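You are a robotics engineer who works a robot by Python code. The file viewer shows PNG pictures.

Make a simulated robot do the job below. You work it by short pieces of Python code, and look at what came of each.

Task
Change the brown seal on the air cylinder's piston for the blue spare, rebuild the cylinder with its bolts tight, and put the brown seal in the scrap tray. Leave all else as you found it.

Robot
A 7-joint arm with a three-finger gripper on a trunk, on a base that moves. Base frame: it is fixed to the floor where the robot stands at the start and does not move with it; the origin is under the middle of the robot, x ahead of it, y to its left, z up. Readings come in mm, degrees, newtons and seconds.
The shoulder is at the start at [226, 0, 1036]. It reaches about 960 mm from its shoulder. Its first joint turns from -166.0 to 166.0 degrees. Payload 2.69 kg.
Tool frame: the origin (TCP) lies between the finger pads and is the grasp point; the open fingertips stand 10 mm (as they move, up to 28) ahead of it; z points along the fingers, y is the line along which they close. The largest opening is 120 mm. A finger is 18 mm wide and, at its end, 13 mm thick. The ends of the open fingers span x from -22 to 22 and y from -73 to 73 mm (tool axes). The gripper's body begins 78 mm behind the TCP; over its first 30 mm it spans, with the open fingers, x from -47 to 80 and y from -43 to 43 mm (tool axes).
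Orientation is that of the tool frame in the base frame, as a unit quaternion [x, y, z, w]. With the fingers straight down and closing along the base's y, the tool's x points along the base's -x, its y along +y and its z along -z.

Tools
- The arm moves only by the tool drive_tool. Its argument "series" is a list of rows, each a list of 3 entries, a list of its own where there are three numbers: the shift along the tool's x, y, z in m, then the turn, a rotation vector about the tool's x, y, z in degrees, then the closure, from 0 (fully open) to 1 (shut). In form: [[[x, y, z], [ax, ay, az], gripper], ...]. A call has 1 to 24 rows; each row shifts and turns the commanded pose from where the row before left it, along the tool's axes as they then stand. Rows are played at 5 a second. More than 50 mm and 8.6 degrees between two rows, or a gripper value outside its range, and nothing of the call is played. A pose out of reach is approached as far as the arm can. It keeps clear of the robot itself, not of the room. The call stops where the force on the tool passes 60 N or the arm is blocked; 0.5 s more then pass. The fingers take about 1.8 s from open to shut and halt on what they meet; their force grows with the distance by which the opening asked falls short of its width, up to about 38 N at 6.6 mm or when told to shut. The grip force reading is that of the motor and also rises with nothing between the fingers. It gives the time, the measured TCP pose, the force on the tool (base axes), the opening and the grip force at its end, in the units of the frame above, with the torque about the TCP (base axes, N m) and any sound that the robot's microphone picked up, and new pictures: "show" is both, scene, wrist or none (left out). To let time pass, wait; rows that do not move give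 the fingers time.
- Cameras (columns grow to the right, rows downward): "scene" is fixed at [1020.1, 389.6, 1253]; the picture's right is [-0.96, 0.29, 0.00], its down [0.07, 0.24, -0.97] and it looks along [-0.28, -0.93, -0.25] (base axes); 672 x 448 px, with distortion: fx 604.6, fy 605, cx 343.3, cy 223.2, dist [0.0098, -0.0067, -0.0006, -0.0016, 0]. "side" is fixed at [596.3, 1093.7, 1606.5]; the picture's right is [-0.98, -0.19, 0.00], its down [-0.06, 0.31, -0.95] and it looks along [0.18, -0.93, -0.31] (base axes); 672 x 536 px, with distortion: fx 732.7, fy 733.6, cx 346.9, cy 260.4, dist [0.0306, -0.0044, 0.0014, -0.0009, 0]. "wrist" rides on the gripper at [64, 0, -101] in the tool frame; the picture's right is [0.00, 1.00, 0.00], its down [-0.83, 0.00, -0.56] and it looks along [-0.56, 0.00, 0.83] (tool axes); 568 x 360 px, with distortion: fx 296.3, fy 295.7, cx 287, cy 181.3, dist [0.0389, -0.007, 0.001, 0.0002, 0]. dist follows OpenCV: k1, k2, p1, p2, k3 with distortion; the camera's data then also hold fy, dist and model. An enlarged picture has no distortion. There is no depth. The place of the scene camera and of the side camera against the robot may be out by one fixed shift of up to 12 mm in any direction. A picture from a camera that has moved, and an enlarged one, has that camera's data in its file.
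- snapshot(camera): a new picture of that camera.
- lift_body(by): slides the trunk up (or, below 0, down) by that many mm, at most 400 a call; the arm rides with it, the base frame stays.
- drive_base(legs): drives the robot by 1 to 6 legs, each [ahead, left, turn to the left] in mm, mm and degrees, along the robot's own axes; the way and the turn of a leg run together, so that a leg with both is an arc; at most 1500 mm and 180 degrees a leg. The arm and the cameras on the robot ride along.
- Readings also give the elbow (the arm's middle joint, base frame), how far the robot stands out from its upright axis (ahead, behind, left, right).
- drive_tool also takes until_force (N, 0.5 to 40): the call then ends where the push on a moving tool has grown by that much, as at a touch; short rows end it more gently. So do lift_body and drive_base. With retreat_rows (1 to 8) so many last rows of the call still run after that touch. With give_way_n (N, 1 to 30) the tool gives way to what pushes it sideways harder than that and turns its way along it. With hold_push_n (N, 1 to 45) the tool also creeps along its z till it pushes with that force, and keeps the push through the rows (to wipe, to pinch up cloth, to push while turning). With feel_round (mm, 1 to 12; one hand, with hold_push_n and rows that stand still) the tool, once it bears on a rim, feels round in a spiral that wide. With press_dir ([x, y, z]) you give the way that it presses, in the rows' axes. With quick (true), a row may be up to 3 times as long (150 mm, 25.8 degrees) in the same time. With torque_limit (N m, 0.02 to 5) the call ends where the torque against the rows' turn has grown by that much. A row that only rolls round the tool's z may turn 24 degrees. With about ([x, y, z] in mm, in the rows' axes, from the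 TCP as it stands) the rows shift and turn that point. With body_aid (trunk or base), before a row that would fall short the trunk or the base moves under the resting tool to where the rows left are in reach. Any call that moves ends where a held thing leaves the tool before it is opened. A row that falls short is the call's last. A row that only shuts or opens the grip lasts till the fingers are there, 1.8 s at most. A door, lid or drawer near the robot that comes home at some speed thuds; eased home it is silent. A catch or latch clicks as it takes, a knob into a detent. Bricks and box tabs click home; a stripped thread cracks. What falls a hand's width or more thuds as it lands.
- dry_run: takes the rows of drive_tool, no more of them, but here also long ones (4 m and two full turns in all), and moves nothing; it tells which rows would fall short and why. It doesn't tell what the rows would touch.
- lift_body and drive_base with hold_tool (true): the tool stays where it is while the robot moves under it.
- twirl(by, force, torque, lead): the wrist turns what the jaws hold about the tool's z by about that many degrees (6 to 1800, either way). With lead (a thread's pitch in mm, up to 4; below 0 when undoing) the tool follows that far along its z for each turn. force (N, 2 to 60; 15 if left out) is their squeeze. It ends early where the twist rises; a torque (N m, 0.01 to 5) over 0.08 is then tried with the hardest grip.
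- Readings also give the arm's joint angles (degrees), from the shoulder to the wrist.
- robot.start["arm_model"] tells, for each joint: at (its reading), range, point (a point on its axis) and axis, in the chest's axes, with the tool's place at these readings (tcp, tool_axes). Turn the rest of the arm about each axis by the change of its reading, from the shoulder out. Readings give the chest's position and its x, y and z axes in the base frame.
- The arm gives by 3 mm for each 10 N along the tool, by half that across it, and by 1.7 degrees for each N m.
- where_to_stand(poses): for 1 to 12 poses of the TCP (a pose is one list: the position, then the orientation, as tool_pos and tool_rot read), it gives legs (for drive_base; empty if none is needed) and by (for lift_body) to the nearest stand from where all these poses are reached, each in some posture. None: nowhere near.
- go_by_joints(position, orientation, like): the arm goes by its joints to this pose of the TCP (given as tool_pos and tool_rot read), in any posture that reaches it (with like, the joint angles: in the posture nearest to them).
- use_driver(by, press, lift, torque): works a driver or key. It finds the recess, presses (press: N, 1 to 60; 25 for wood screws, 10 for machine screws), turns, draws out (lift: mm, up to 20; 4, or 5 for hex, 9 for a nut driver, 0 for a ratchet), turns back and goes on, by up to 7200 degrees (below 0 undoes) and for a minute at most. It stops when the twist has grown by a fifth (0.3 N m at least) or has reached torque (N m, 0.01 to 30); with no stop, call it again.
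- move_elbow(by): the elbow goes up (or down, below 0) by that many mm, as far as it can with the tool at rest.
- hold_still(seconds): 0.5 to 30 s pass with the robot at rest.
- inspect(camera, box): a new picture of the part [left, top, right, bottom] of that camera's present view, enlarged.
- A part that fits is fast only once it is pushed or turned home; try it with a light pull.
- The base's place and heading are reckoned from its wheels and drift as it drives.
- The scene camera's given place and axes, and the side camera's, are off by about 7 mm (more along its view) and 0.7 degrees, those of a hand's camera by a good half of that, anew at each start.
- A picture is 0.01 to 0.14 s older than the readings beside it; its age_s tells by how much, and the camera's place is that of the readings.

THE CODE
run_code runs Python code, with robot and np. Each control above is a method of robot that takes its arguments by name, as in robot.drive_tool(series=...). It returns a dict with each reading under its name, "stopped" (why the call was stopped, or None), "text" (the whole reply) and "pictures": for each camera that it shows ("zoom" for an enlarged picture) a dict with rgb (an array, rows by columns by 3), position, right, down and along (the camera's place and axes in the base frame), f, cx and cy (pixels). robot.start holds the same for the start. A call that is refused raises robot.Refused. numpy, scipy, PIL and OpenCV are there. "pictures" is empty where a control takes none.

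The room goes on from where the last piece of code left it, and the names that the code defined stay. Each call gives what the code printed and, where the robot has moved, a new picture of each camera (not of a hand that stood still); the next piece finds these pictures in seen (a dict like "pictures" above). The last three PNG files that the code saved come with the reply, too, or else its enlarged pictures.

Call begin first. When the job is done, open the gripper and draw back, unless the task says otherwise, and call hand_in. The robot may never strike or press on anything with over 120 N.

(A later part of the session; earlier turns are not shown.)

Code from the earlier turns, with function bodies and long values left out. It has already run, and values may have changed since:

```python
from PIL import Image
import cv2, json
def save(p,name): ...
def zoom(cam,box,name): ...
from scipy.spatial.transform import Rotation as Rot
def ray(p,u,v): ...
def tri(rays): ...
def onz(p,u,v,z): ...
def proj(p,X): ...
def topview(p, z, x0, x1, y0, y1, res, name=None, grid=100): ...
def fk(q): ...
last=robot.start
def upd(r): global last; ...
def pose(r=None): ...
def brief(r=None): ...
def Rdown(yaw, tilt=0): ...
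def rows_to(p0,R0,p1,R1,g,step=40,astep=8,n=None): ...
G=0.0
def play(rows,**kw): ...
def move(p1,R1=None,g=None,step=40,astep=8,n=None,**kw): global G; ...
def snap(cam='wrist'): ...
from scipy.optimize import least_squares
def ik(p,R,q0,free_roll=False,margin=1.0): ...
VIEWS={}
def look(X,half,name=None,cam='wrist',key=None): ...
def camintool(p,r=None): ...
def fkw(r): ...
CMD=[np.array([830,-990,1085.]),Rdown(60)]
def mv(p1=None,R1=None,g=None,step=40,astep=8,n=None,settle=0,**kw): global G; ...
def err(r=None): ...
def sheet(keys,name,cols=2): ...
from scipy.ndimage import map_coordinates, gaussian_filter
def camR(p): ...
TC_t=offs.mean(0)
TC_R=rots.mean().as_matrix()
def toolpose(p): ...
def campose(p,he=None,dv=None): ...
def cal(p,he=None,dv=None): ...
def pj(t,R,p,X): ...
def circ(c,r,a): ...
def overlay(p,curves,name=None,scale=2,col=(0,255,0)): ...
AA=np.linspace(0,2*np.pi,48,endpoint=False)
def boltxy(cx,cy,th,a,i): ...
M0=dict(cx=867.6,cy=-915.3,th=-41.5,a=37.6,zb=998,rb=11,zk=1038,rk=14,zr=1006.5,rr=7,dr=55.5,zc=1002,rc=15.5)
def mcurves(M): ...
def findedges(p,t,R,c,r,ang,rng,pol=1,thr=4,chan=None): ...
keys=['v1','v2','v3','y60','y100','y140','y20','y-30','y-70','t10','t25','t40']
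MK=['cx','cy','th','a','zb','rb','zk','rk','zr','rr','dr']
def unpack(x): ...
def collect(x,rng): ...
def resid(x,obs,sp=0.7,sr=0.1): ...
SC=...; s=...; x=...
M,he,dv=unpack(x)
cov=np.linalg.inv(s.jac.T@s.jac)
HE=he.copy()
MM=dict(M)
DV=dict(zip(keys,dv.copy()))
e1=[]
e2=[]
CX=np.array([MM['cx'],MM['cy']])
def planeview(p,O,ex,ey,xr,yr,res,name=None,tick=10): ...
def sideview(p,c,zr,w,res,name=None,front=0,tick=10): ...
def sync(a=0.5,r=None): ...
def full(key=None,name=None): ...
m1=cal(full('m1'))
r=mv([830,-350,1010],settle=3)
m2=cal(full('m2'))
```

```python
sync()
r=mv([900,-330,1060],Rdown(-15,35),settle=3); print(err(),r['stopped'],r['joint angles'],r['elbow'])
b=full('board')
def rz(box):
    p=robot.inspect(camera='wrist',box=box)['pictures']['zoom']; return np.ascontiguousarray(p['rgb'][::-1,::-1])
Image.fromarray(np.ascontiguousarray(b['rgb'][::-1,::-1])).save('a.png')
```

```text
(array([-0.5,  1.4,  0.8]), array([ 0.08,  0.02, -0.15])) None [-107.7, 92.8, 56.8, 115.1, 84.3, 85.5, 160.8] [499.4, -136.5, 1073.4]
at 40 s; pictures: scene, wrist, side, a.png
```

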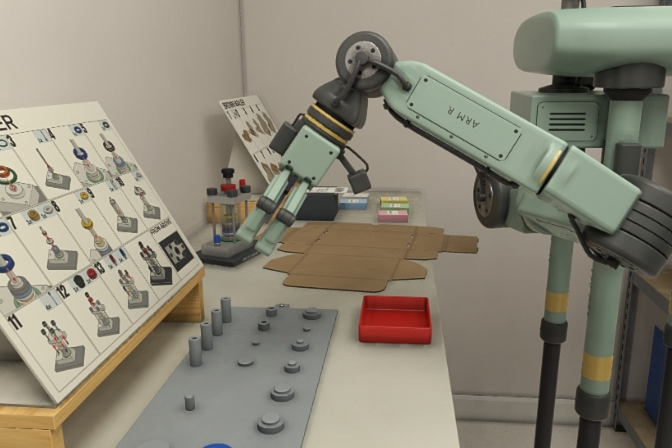

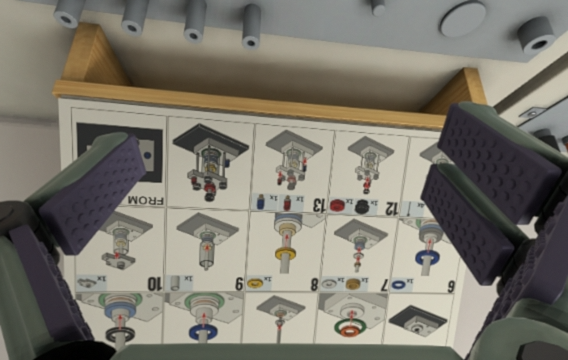

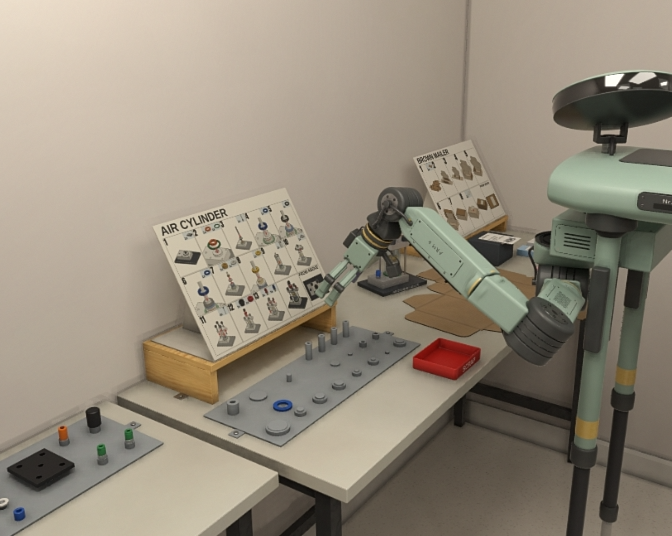

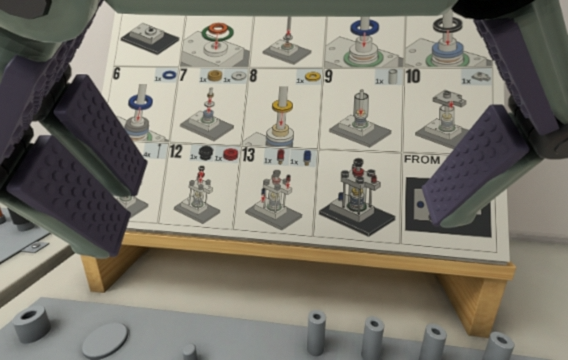

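```python
def up(im,s=1.6): return cv2.resize(np.asarray(im).astype(np.uint8),None,fx=s,fy=s,interpolation=cv2.INTER_CUBIC)
Image.fromarray(up(rz([300,130,430,218]))).save('a.png')
Image.fromarray(up(rz([300,210,430,295]))).save('b.png')
Image.fromarray(up(rz([85,205,245,295]))).save('c.png')
```

```text
at 40 s; pictures: a.png, b.png, c.png
```

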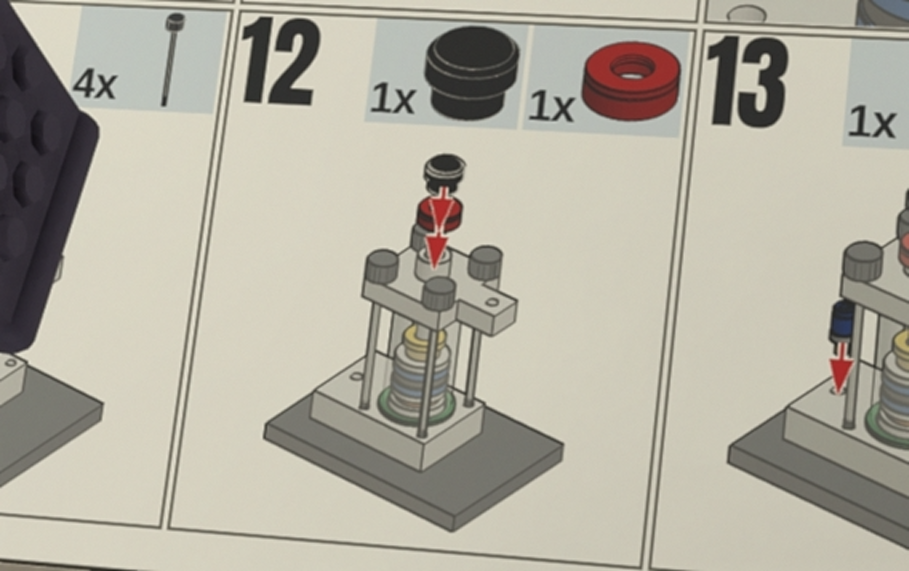

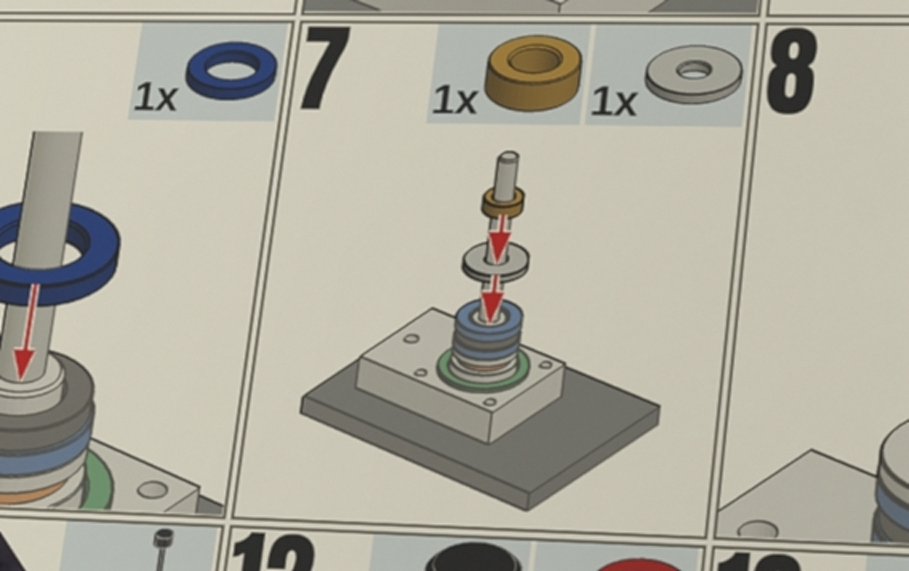

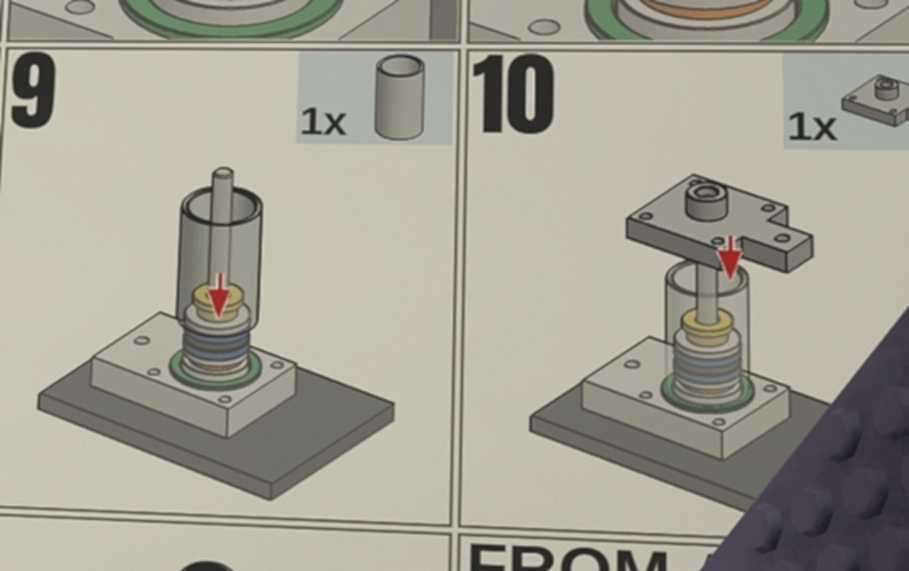

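```python
r=mv([880,-300,1020],Rdown(10,0))
r=mv([880,-280,1000],Rdown(73,0),settle=3); print(err(),r['stopped'],r['joint angles'],r['elbow'])
full('m3'); look([975,-170,860],60,key='m3z')
GAP=[]; ims=[]
for g in [0,0.3,0.5,0.6,0.7,0.8,0.9,1.0]:
    r=mv(g=g,settle=3); GAP.append((g,r['finger_gap'],r['grip_force']))
    if g in(0,0.6,0.8,1.0):
        p=look(pose()[0]+[0,0,40],70,cam='scene'); VIEWS['fs%g'%g]=p; full('fw%g'%g)
print(GAP)
sheet(['fs0','fs0.6','fs0.8','fs1'],'a.png'); sheet(['fw0','fw0.6','fw0.8','fw1'],'b.png')
```

```text
(array([ 0.4, -0.3,  0.4]), array([ 0.16, -0.02,  0.01])) None [-100.6, 110.4, 78.2, 96.2, 68.4, 98.8, 83.5] [542.4, -170.3, 1167.3]
[(0, 119.9, 0.1), (0.3, 84.0, 0.0), (0.5, 60.1, 0.0), (0.6, 48.1, 0.0), (0.7, 36.1, 0.0), (0.8, 24.1, 0.1), (0.9, 12.0, 0.1), (1.0, 0.2, 31.3)]
at 54 s; pictures: scene, wrist, side, a.png, b.png
```

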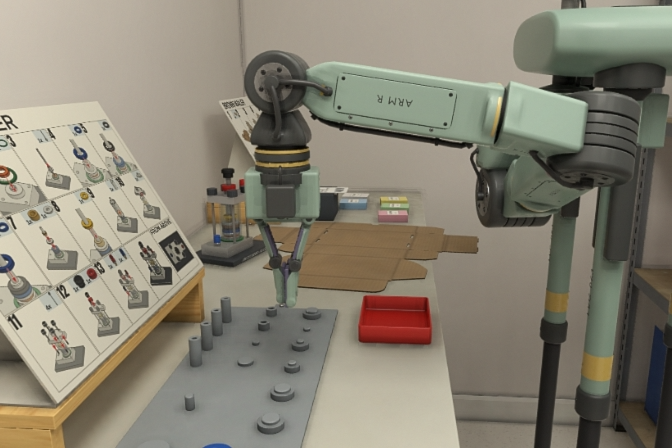

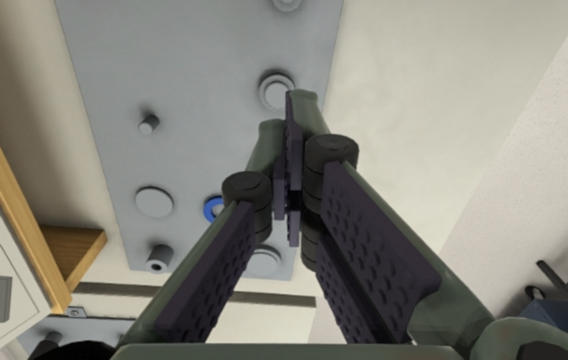

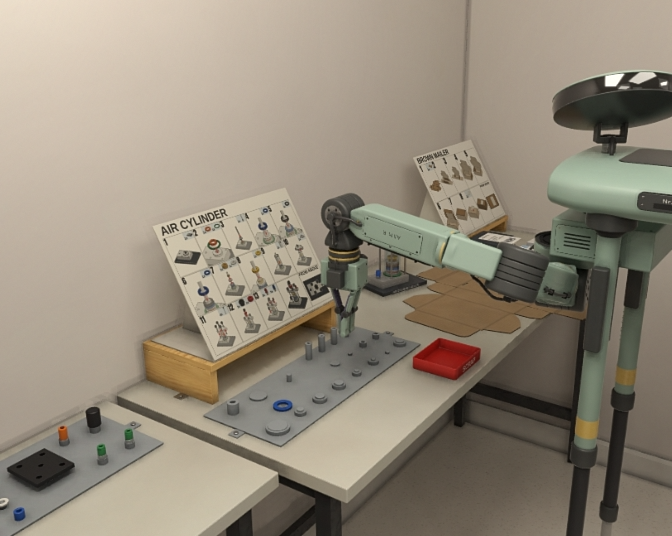

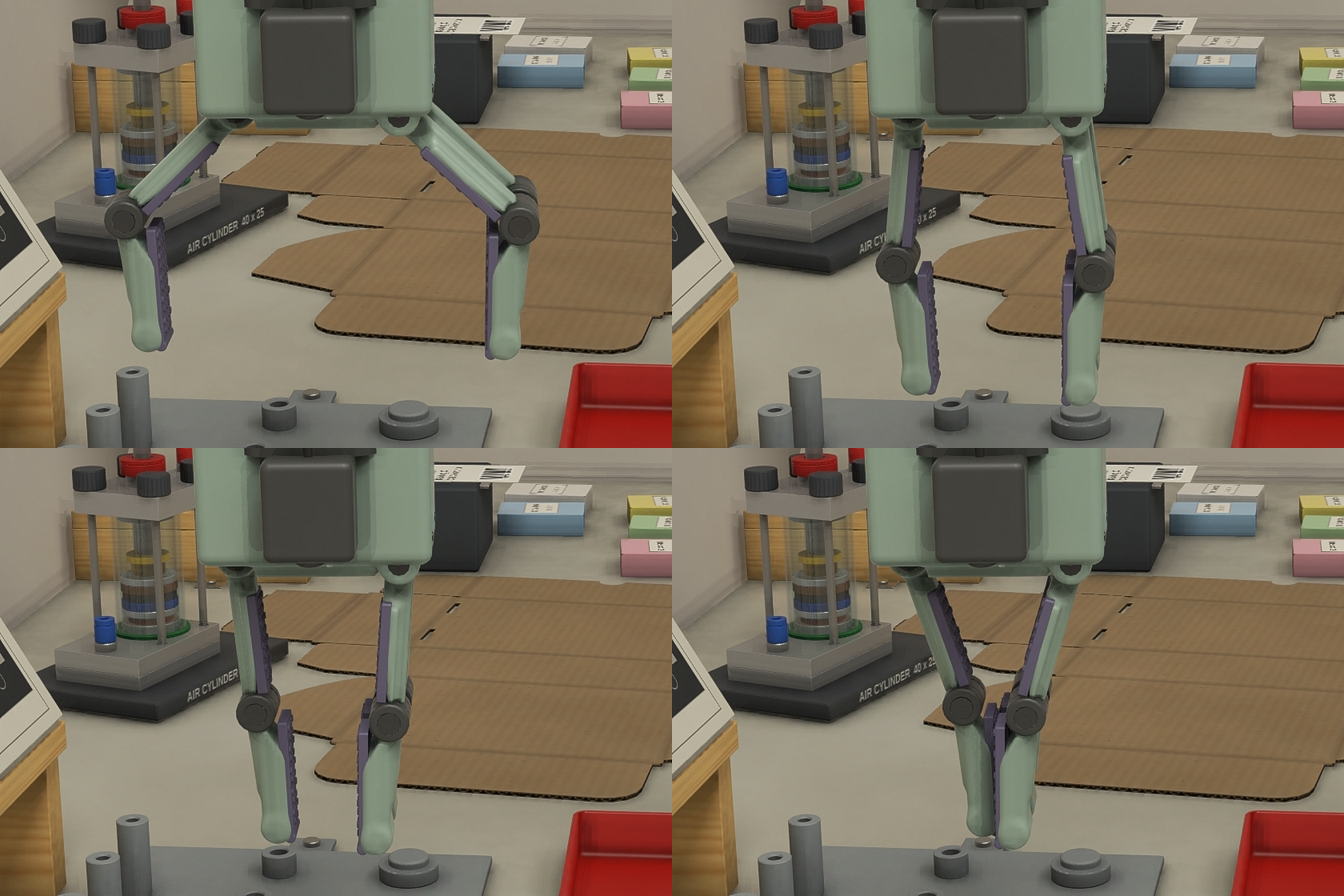

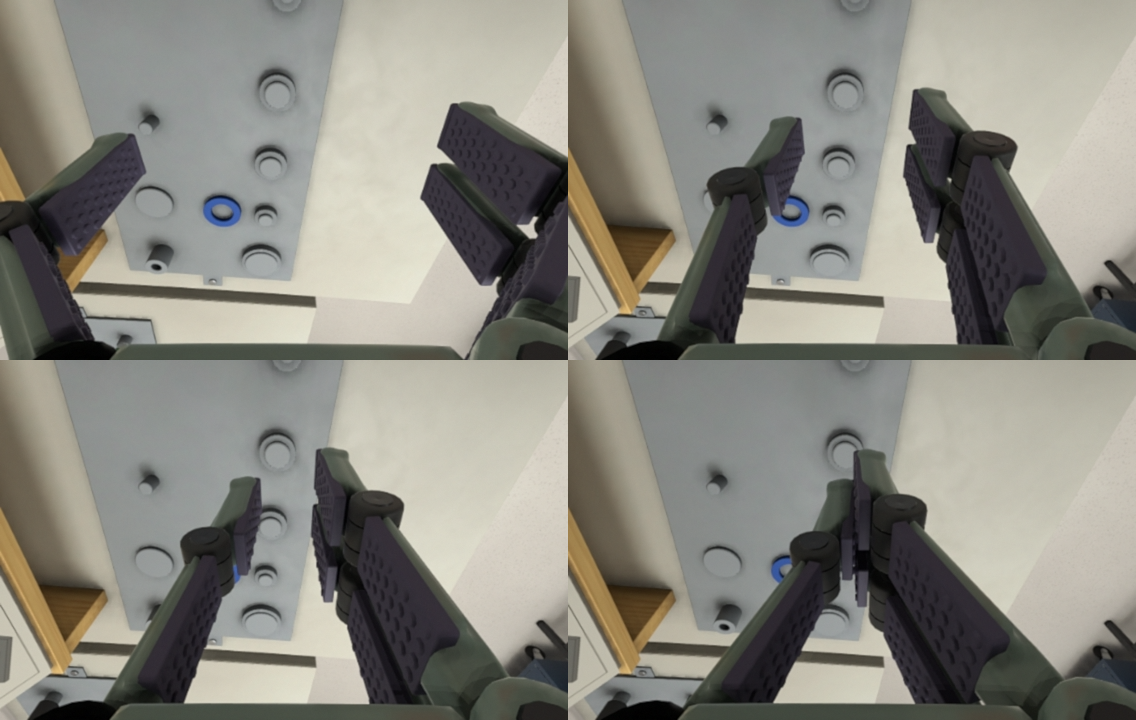

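```python
def gg(gap): return float(np.clip(1-gap/120,0,1))
def tip(gap): return 28-(58-np.sqrt(58**2-((gap-34)/2)**2))
def toolcam(p):
    q=dict(p); q['position']=TC_t+HE[:3]; q['right'],q['down'],q['along']=(TC_R@Rot.from_rotvec(np.radians(HE[3:])).as_matrix()).T; return q
r=mv(g=gg(30),settle=3); print(r['finger_gap'])
p=robot.inspect(camera='wrist',box=[215,70,375,200])['pictures']['zoom']
def seg(a,b,n=20): return np.linspace(a,b,n)
def padcurves(gap):
    t=tip(gap); h=gap/2; L=[]
    for x0,x1,y in[(4,22,h),(-22,-4,h),(-9,9,-h)]:
        L+=[seg([x0,y,t],[x1,y,t],10),seg([x0,y,t],[x0,y,t-30],16),seg([x1,y,t],[x1,y,t-30],16)]
    return L
overlay(toolcam(p),padcurves(30),'a.png');
mv(g=0)
m1,m2,m3=[cal(VIEWS[k]) for k in('m1','m2','fw0')]
print(tri([ray(m2,405.5,98),ray(m3,276.5,93)]),tri([ray(m2,490,96),ray(m3,269,165)]))
sheet([up(VIEWS[k]['rgb'],1.3) for k in['m1z','m2z','m3z','m1']],'b.png')
```

```text
30.0
(array([ 894.27, -266.22,  855.19]), [0.029971824112302044, 0.029971824112352777]) (array([ 923.14, -200.17,  853.46]), [0.6315254052596893, 0.6315254052596376])
at 58 s; pictures: scene, wrist, side, a.png, b.png
```

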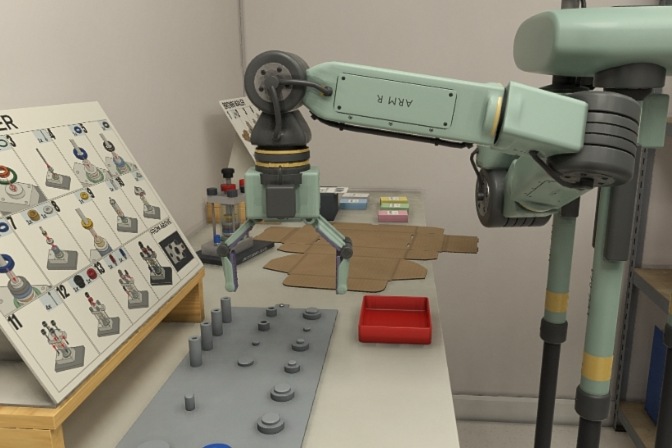

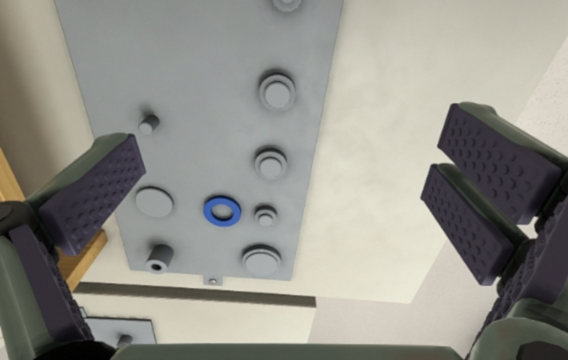

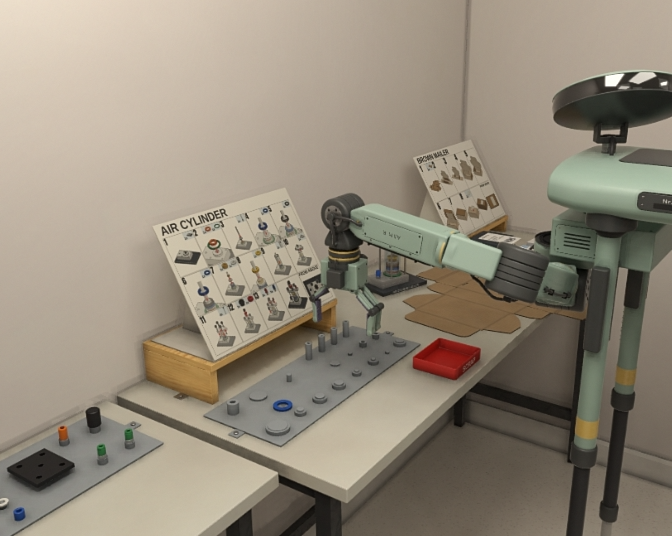

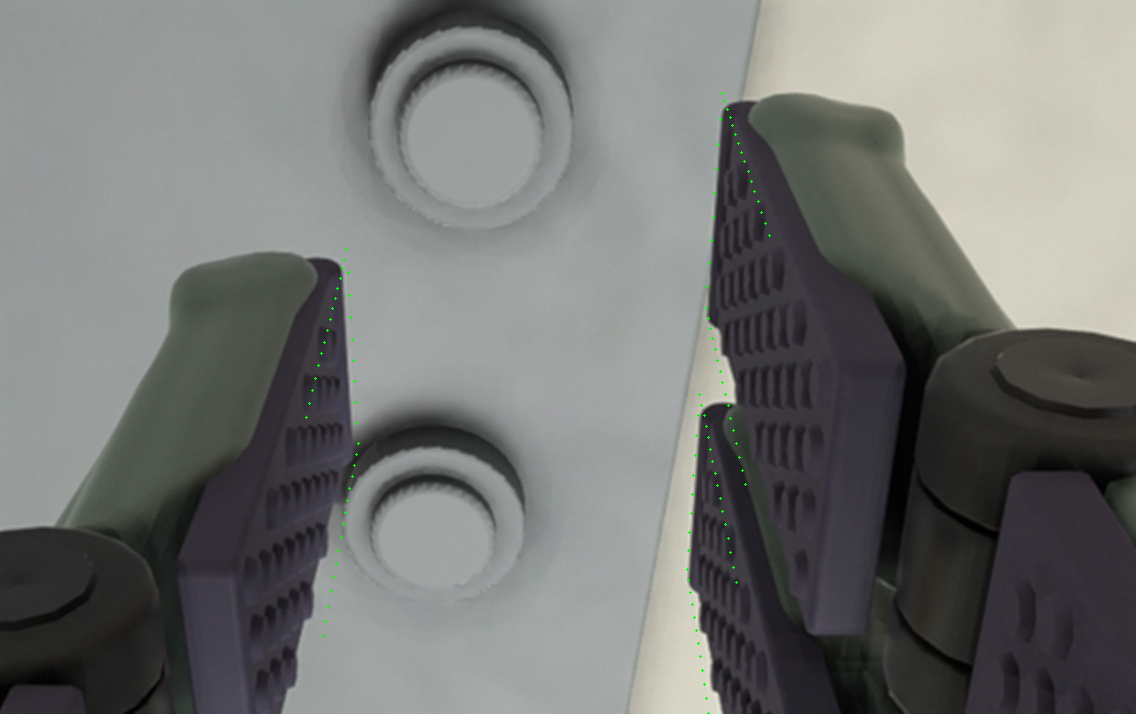

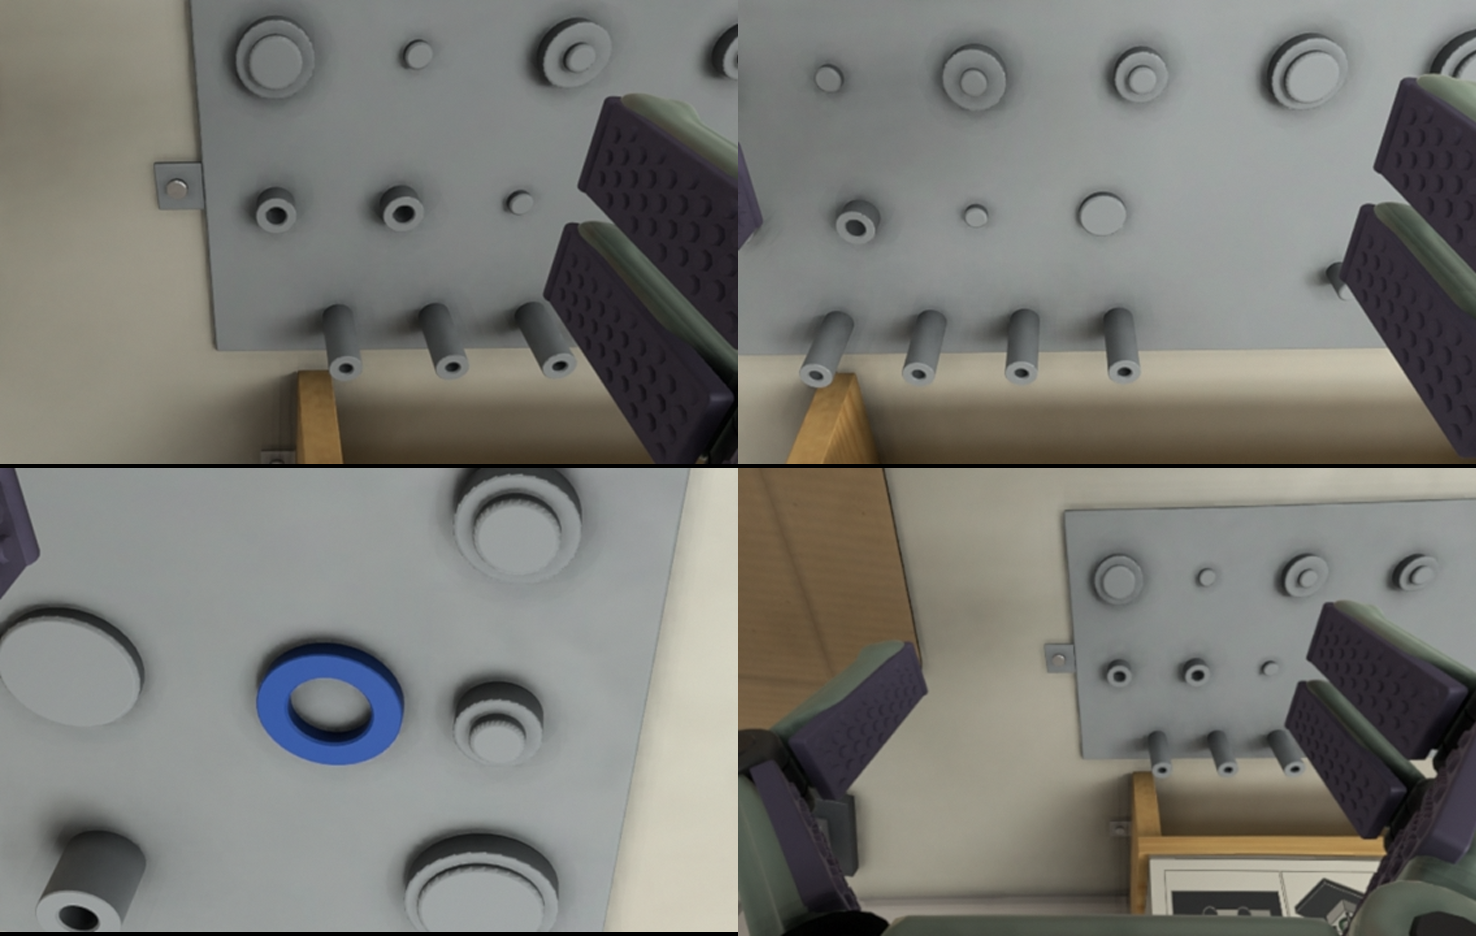

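```python
r=mv([900,-480,960],Rdown(40,0),settle=3); print(err(),r['stopped'],r['joint angles'],r['elbow']); sync(0.3)
look([950,-440,875],100,key='m4z'); full('m4')
r=mv([850,-420,950],Rdown(40,0),settle=3); print(err(),r['stopped'],r['joint angles'],r['elbow']); sync(0.3)
look([880,-390,850],110,key='m5z'); full('m5')
A=cal(VIEWS['m1z']);B=cal(VIEWS['m2z'])
f=lambda u,v,o=0:((u-o+.5)/1.3-.5,(v+.5)/1.3-.5)
H={}
for n,a,b in [('p1',(345,368),(816,375)),('p2',(452,366),(918,374)),('p3',(559,366),(1021,372)),('brass',(418,54),(828,79)),('washer',(580,58),(973,82)),('knob',(521,203),(976,216))]:
    X,e=tri([ray(A,*f(*a)),ray(B,*f(*b,738))]); H[n]=X; print(n,X,np.round(e,2))
H['p4']=onz(B,*f(1124,371,738),H['p3'][2]); H['yellow']=onz(B,*f(1142,80,738),H['washer'][2]); H['collar']=onz(B,*f(1102,215,738),H['knob'][2])
print(H)
sheet([overlay(cal(VIEWS[k]),[circ(c,6,AA[::2]) for c in H.values()]) for k in('m4z','m5z')],'a.png',1)
```

```text
(array([ 0.1, -1. ,  0.7]), array([-0.07, -0.15,  0.24])) None [-80.5, 107.8, 79.6, 104.8, 70.2, 95.0, 88.7] [649.2, -222.7, 1151.3]
(array([ 0.1,  0. , -2.4]), array([ 0.15, -0.07, -0.12])) None [-93.6, 106.4, 77.1, 114.2, 69.8, 94.7, 92.7] [582.6, -176.5, 1145.8]
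p1 [ 931.12 -526.48  894.28] [0.88 0.88]
p2 [ 950.08 -479.95  894.87] [1.09 1.09]
p3 [ 970.   -433.86  894.73] [0.62 0.62]
brass [ 815.99 -450.17  858.28] [1. 1.]
washer [ 840.05 -393.83  865.53] [0.64 0.64]
knob [ 900.37 -425.8   858.31] [0.77 0.77]
{'p1': array([ 931.12, -526.48,  894.28]), 'p2': array([ 950.08, -479.95,  894.87]), 'p3': array([ 970.  , -433.86,  894.73]), 'brass': array([ 815.99, -450.17,  858.28]), 'washer': array([ 840.05, -393.83,  865.53]), 'knob': array([ 900.37, -425.8 ,  858.31]), 'p4': array([ 990.61, -388.09,  894.73]), 'yellow': array([ 867.79, -331.21,  865.53]), 'collar': array([ 925.09, -371.17,  858.31])}
at 61 s; pictures: scene, wrist, side, a.png
```

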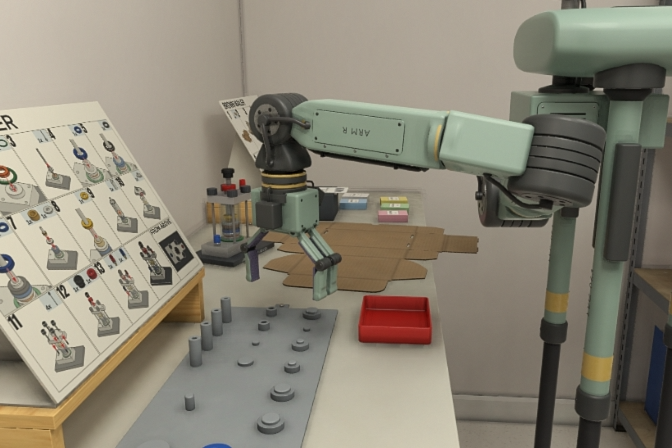

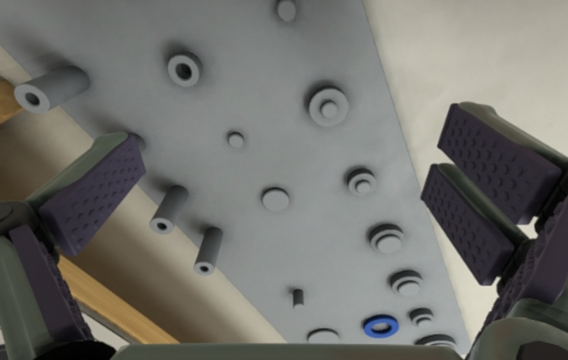

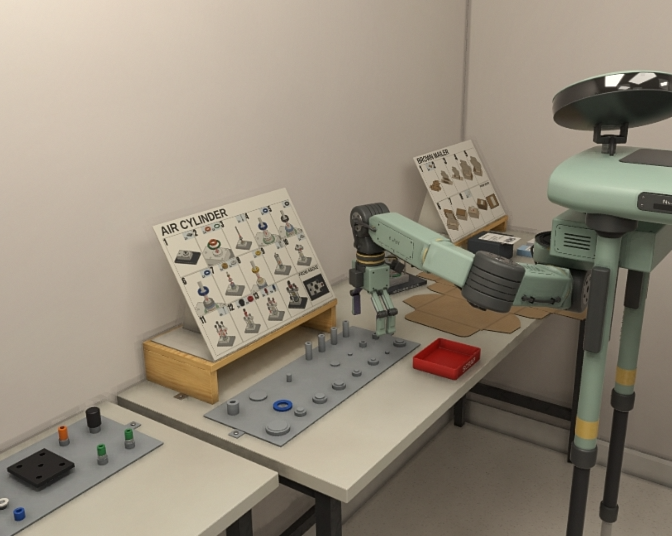

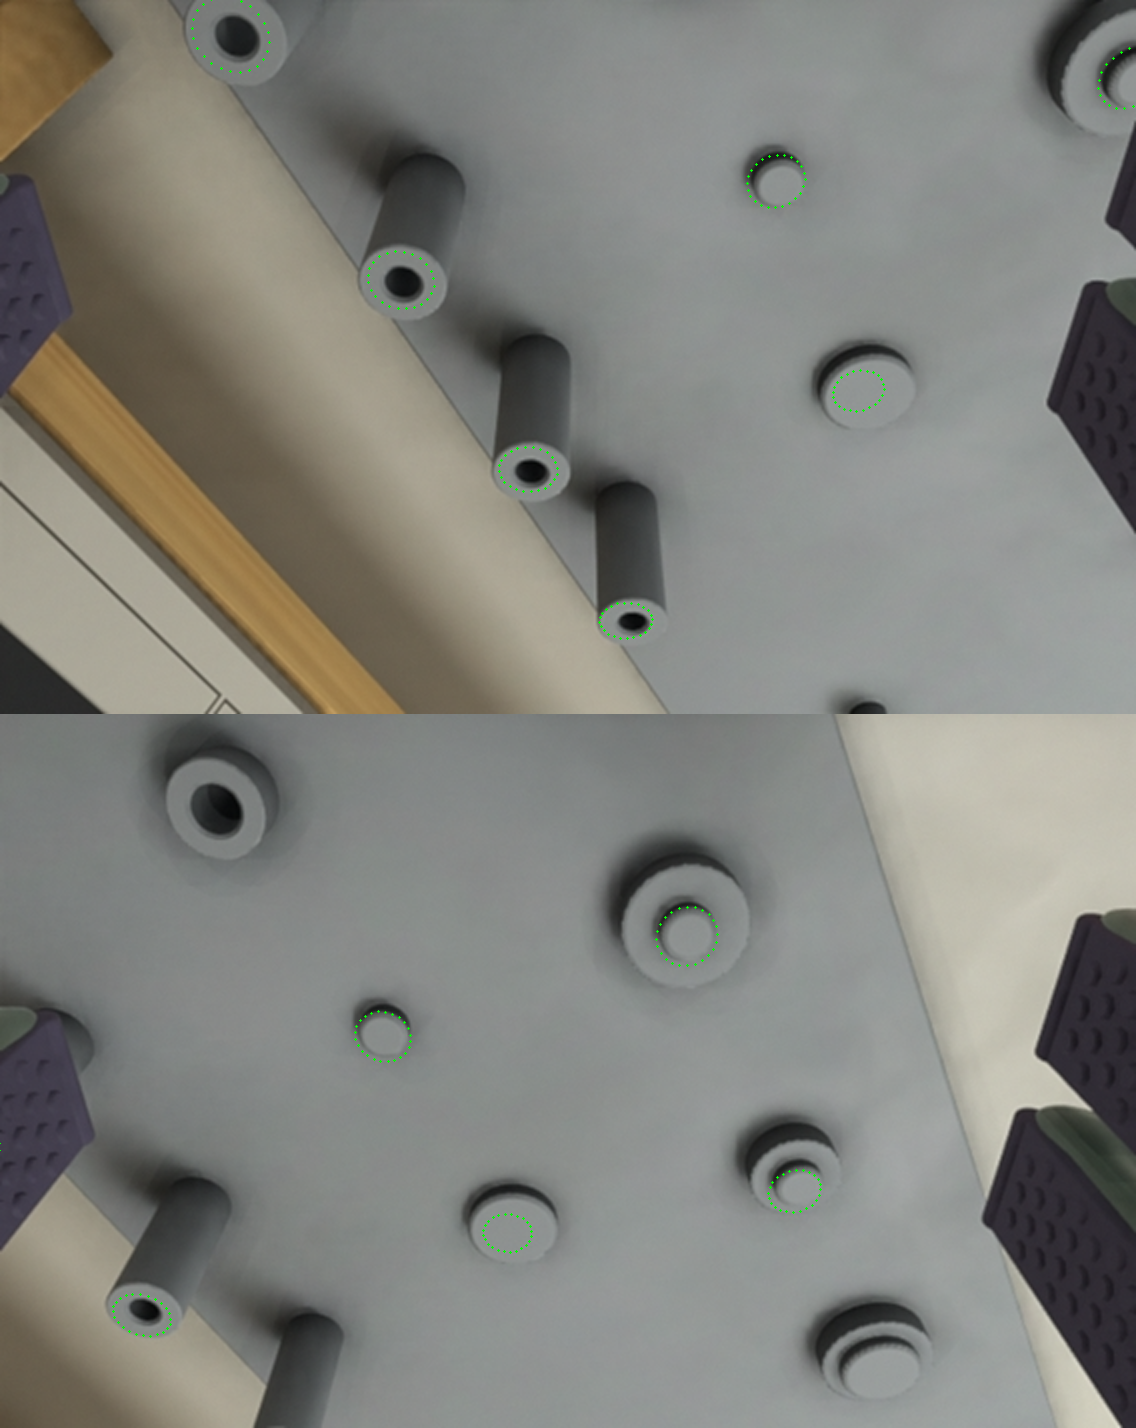

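```python
f2=lambda u,v,o=0:((u+.5)/2-.5,(v-o+.5)/2-.5)
OB={'m1z':dict(p1=f(345,368),p2=f(452,366),p3=f(559,366),brass=f(418,54),washer=f(580,58),knob=f(521,203),seal2=f(275,62)),
'm2z':dict(p1=f(816,375,738),p2=f(918,374,738),p3=f(1021,372,738),p4=f(1124,371,738),brass=f(828,79,738),washer=f(973,82,738),knob=f(976,216,738),yellow=f(1142,80,738),collar=f(1102,215,738),black=f(1312,78,738)),
'm4z':dict(p1=f2(237,37),p2=f2(403.5,283),p3=f2(531.5,471.5),p4=f2(633,621.5),knob=f2(780,183),collar=f2(869,391)),
'm5z':dict(p3=f2(145,1309.5,714),knob=f2(384,1035,714),collar=f2(514,1229,714),washer=f2(688,935,714),yellow=f2(798,1188,714),black=f2(881,1370,714))}
def bundle(OB,init):
    names=list(init); ks=list(OB)
    def res(x):
        P=x[:3*len(names)].reshape(-1,3); D=x[3*len(names):].reshape(-1,6); out=[]
        for k,d in zip(ks,D):
            q=cal(VIEWS[k],dv=d)
            for n,uv in OB[k].items():
                if n in names: out.append((proj(q,P[names.index(n)])[0]-uv)/0.7)
        return np.concatenate(out+[(D[:,:3]/0.5).ravel(),(D[:,3:]/0.06).ravel()])
    s=least_squares(res,np.r_[np.concatenate([init[n] for n in names]),np.zeros(6*len(ks))])
    print('rms',np.sqrt(np.mean(s.fun**2)))
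    return dict(zip(names,s.x[:3*len(names)].reshape(-1,3)))
H['black']=np.array([894,-266,865.])
H=bundle(OB,H)
for k,v in H.items(): print(k,v)
r=mv([885,-440,920],g=gg(24)); 
r=mv([858,-445,890],settle=2); sync(0.3)
r=mv([858,-445,870],step=2,until_force=3); brief()
zt=pose()[0][2]; print('tip z',zt-tip(24))
r=upd(robot.hold_still(seconds=0.5)); brief()
CMD[:]=list(pose())
r=mv(CMD[0]+[0,0,40],settle=2); print(err())
```

```text
rms 0.47699988993329484
p1 [ 930.26 -525.91  894.9 ]
p2 [ 949.78 -479.76  895.04]
p3 [ 969.42 -433.69  894.78]
brass [ 815.77 -449.89  858.56]
washer [ 839.86 -393.65  865.91]
knob [ 899.93 -425.64  858.88]
p4 [ 988.98 -387.64  895.12]
yellow [ 866.81 -330.99  865.99]
collar [ 923.01 -370.71  859.5 ]
black [ 893.44 -268.21  865.45]
t 64.3 pos [858.3, -444.9, 883.4] z [-0.004, 0.001, -1.0] F [-0.5, 0.0, 0.0] T [-0.02, -0.01, 0.02] gap 24.4 gf 0.1 stop stopped in row 6: the force on the tool changed by as much as was asked; the commanded pose now lies on the row's line, as far along as the tool got
   q [-89.4, 102.5, 84.7, 116.5, 76.4, 89.3, 88.6] elbow [609.7, -184.6, 1115.7] trunk [-612.0, 1.0]
   >> joints allow a turn about the tool's z of: [80.0, -100.0]
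   >> stopped in row 6: the force on the tool changed by as much as was asked; the commanded pose now lies on the row's line, as far along as the tool got
tip z 855.6159191472253
t 64.9 pos [858.2, -444.6, 883.5] z [-0.004, 0.001, -1.0] F [0.9, -0.9, -0.3] T [-0.01, 0.04, -0.01] gap 24.4 gf 0.1 stop None
   q [-89.6, 102.5, 84.7, 116.7, 76.3, 89.3, 88.5] elbow [609.4, -181.9, 1118.0] trunk [-612.0, 1.0]
   >> mean force: [0.09, -0.37, -0.1]
(array([-1.2, -0.4,  0.3]), array([0., 0., 0.]))
at 66 s; pictures: scene, wrist, side
```

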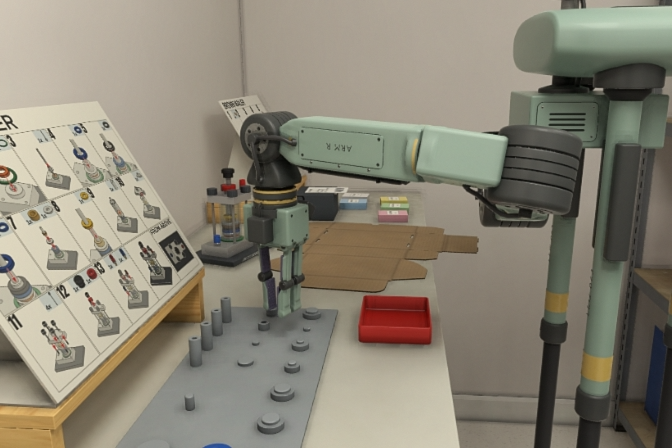

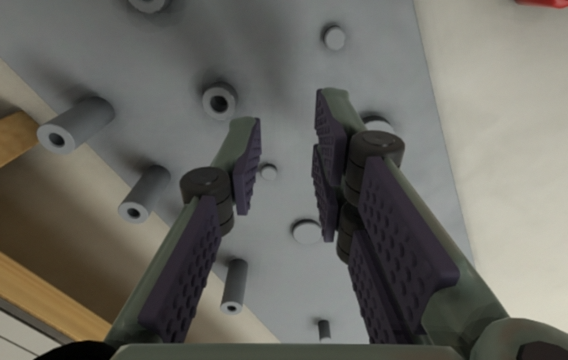

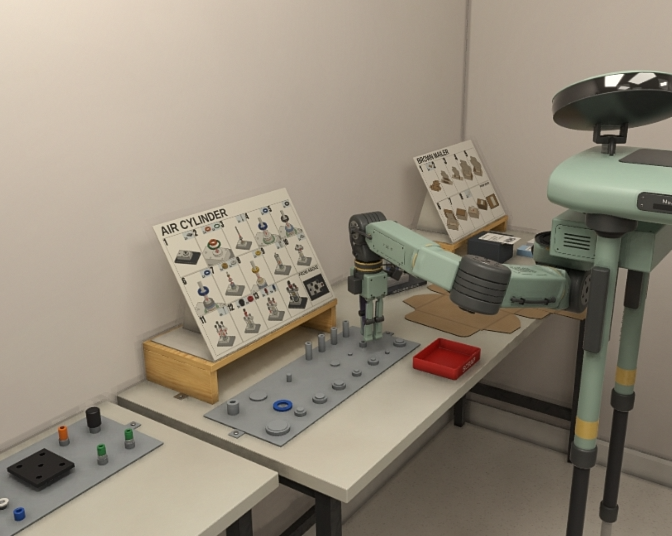

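```python
import re
ZM=855.0
def mv(p1=None,R1=None,g=None,step=40,astep=8,n=None,settle=0,**kw):
    global G
    p,R=CMD
    p1=p.copy() if p1 is None else np.array(p1,float)
    if R1 is None: R1=R
    if g is not None: G=g
    rows=rows_to(p,R,p1,R1,G,step,astep,n)+[[[0,0,0],[0,0,0],float(G)]]*settle
    r=play(rows,**kw)
    if r['stopped']:
        pm,Rm=pose(r); d=p1-p
        if "on the row's line" in r['stopped'] and np.linalg.norm(d)>1e-6 and np.allclose(R,R1,atol=1e-6):
            d/=np.linalg.norm(d); CMD[:]=[p+d*((pm-p)@d),R]
        else: CMD[:]=[pm,Rm]
        print('  STOP:',r['stopped'][:150])
    else: CMD[:]=[p1,R1]
    for l in r['text'].split('\n'):
        if any(w in l for w in('sound','heard','short','click','thud','crack')): print('  !!',l)
    return r
def locate(p,circles,show=None,rngs=(10,5,3)):
    # circles: (centre,radius,arc in deg round the far side,polarity,chan); returns true tool pose
    d=np.zeros(6)
    for rng in rngs:
        t,R=campose(p,None,d); obs=[]
        for c,r_,arc,pol,ch in circles:
            a0=np.arctan2(c[1]-t[1],c[0]-t[0])
            e=findedges(p,t,R,np.array(c),r_,a0+np.radians(np.linspace(-arc,arc,31)),rng,pol=pol,chan=ch)
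            if len(e): obs.append((np.array(c),r_,e))
        def res(d):
            t,R=campose(p,None,d); o=[]
            for c,r_,e in obs:
                q=((pj(t,R,p,circ(c,r_,e[:,0]))-e[:,1:3])*e[:,3:5]).sum(1); sc=rng/4
                o.append(np.sign(q)*np.sqrt(2*np.log1p(q*q/sc**2))*sc/2)
            return np.concatenate(o+[d[:3]/0.6,d[3:]/0.06])
        s=least_squares(res,d); d=s.x
    p['dv']=d
    if show: overlay(cal(p,dv=d),[circ(c,r_,AA) for c,r_,*_ in circles],show)
    t,R=p['_tp']
    return t+d[:3],Rot.from_rotvec(np.radians(d[3:])).as_matrix()@R,np.sqrt(np.mean(s.fun**2))
CYL=[(c,r_,80,1,None) for c,r_ in mcurves(MM)[:5]]
r=mv([820,-600,1060],Rdown(20),g=gg(70))
r=mv([835,-850,1095],Rdown(20))
r=mv([CX[0],CX[1],1090],settle=4); print(err())
for k in range(4):
    p=look([CX[0],CX[1],1020],70); t,R,e=locate(p,CYL,'a.png')
    print('true-cmd',t-CMD[0],Rot.from_matrix(R@CMD[1].T).as_rotvec(degrees=True),'read-true',p['tp']-t,round(e,2),last['elbow'])
    r=mv(CMD[0]+[[0.5,0,0],[0,0.5,0],[-0.5,-0.5,-5],[0,0,0]][k],settle=4)
```

```text
(array([ 2.51, -0.32, -1.4 ]), array([0.11, 0.02, 0.51]))
true-cmd [ 1.68  0.29 -0.23] [ 0.08 -0.07  0.53] read-true [ 0.83 -0.61 -1.17] 0.22 [728.8, -607.7, 1201.0]
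true-cmd [ 1.18  0.25 -0.34] [ 0.08 -0.08  0.53] read-true [ 0.83 -0.57 -1.16] 0.21 [728.8, -607.7, 1201.0]
true-cmd [ 1.17 -0.27 -0.34] [ 0.08 -0.08  0.53] read-true [ 0.84 -0.55 -1.16] 0.22 [728.8, -607.7, 1201.0]
true-cmd [1.68 0.28 0.2 ] [0.03 0.   0.52] read-true [-0.46  0.1  -0.  ] 0.16 [730.7, -602.6, 1194.9]
at 75 s; pictures: scene, wrist, side, a.png
```

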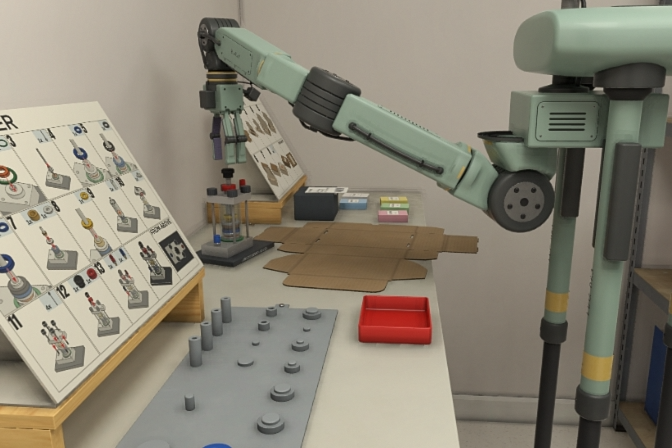

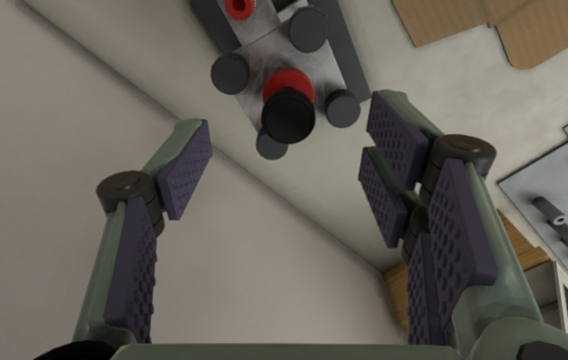

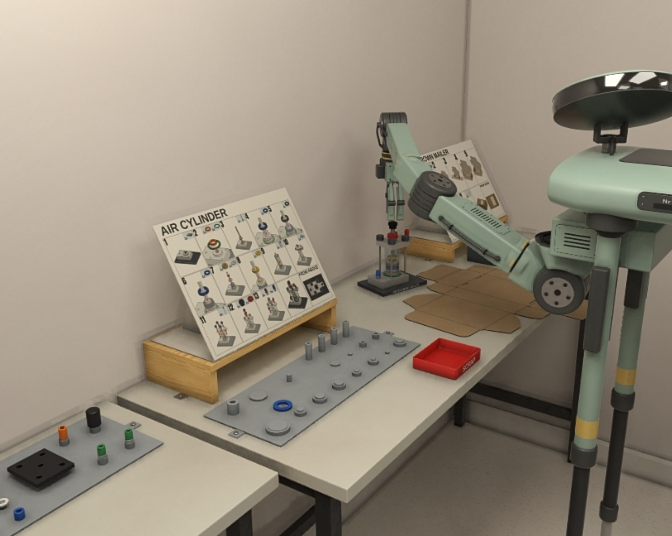

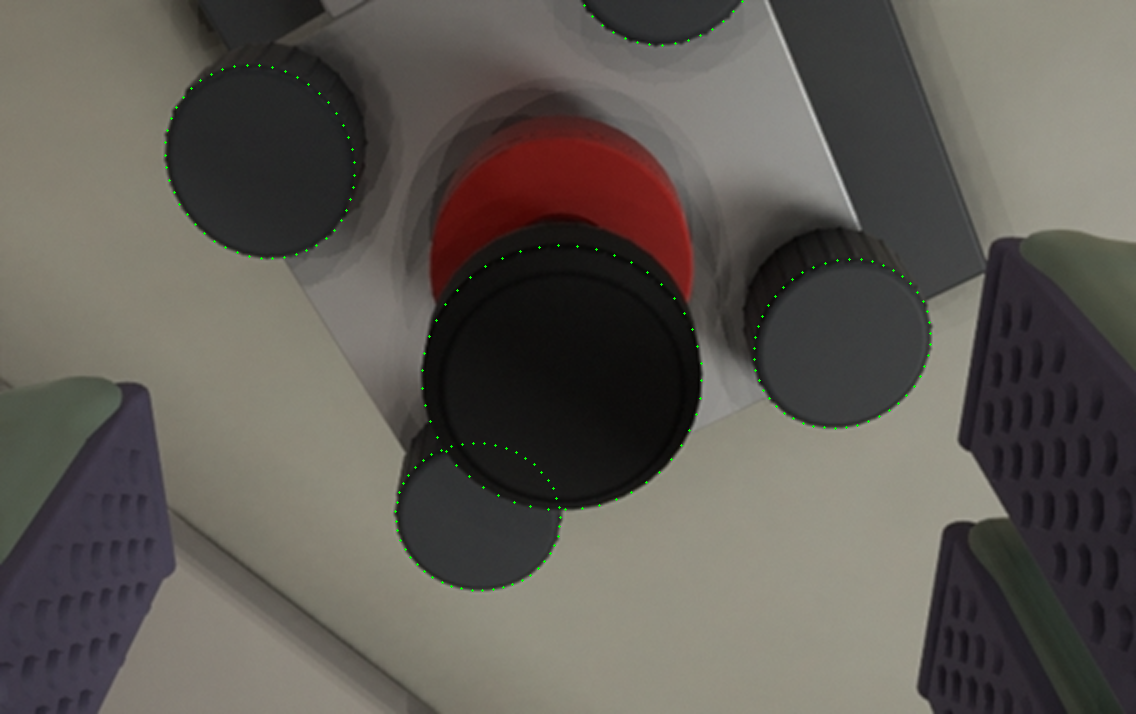

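```python
def setcmd(t,R): CMD[:]=[np.array(t,float),np.array(R)]
def F(r=None):
    r=r or last
    return np.array(r.get('mean force',r['ft_force']),float)
setcmd(t,R)
r=mv([CX[0],CX[1],1059],Rdown(20),g=gg(44),settle=4,step=15); print(err(),F())
p=look([CX[0],CX[1],1030],70); t,R,e=locate(p,CYL,'a.png'); print('true-cmd',t-CMD[0],e)
r=mv(g=gg(22),settle=4); brief()
for dz in [1.5,1.5,2,2,3]:
    r=mv(CMD[0]+[0,0,dz],settle=3); print(r['tool_pos'],F(),r['finger_gap'],r['grip_force'])
    if F()[2]<-14: break
zoom('side',[365,210,420,300],'b.png');
```

```text
(array([ 1.11, -0.42,  0.5 ]), array([ 0.13, -0.09,  0.04])) [ 0.31 -0.25  0.07]
true-cmd [0.73 0.26 0.01] 0.16464980272801277
t 77.7 pos [869.2, -915.2, 1059.5] z [0.002, 0.0, -1.0] F [0.1, -0.4, -0.3] T [0.02, 0.03, 0.06] gap 26.8 gf 21.7 stop None
   q [-11.5, 114.5, 86.6, 57.9, 70.5, 105.5, 86.0] elbow [742.4, -596.1, 1186.8] trunk [-612.0, 1.0]
   >> mean force: [0.1, 0.13, 0.01]
   >> joints allow a turn about the tool's z of: [80.0, -260.0]
[869.4, -915.3, 1059.7] [-0.15  0.2  -1.92] 26.8 21.3
[869.7, -915.4, 1060.5] [-0.09 -0.01 -1.98] 26.8 21.5
[868.4, -914.2, 1062.8] [ 0.37 -0.03 -1.7 ] 26.8 21.4
[868.3, -914.5, 1065.7] [-0.24 -0.1  -1.96] 26.8 20.9
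[869.7, -915.3, 1068.2] [ 0.17  0.2  -1.95] 26.8 21.7
at 82 s; pictures: scene, wrist, side, a.png, b.png
```

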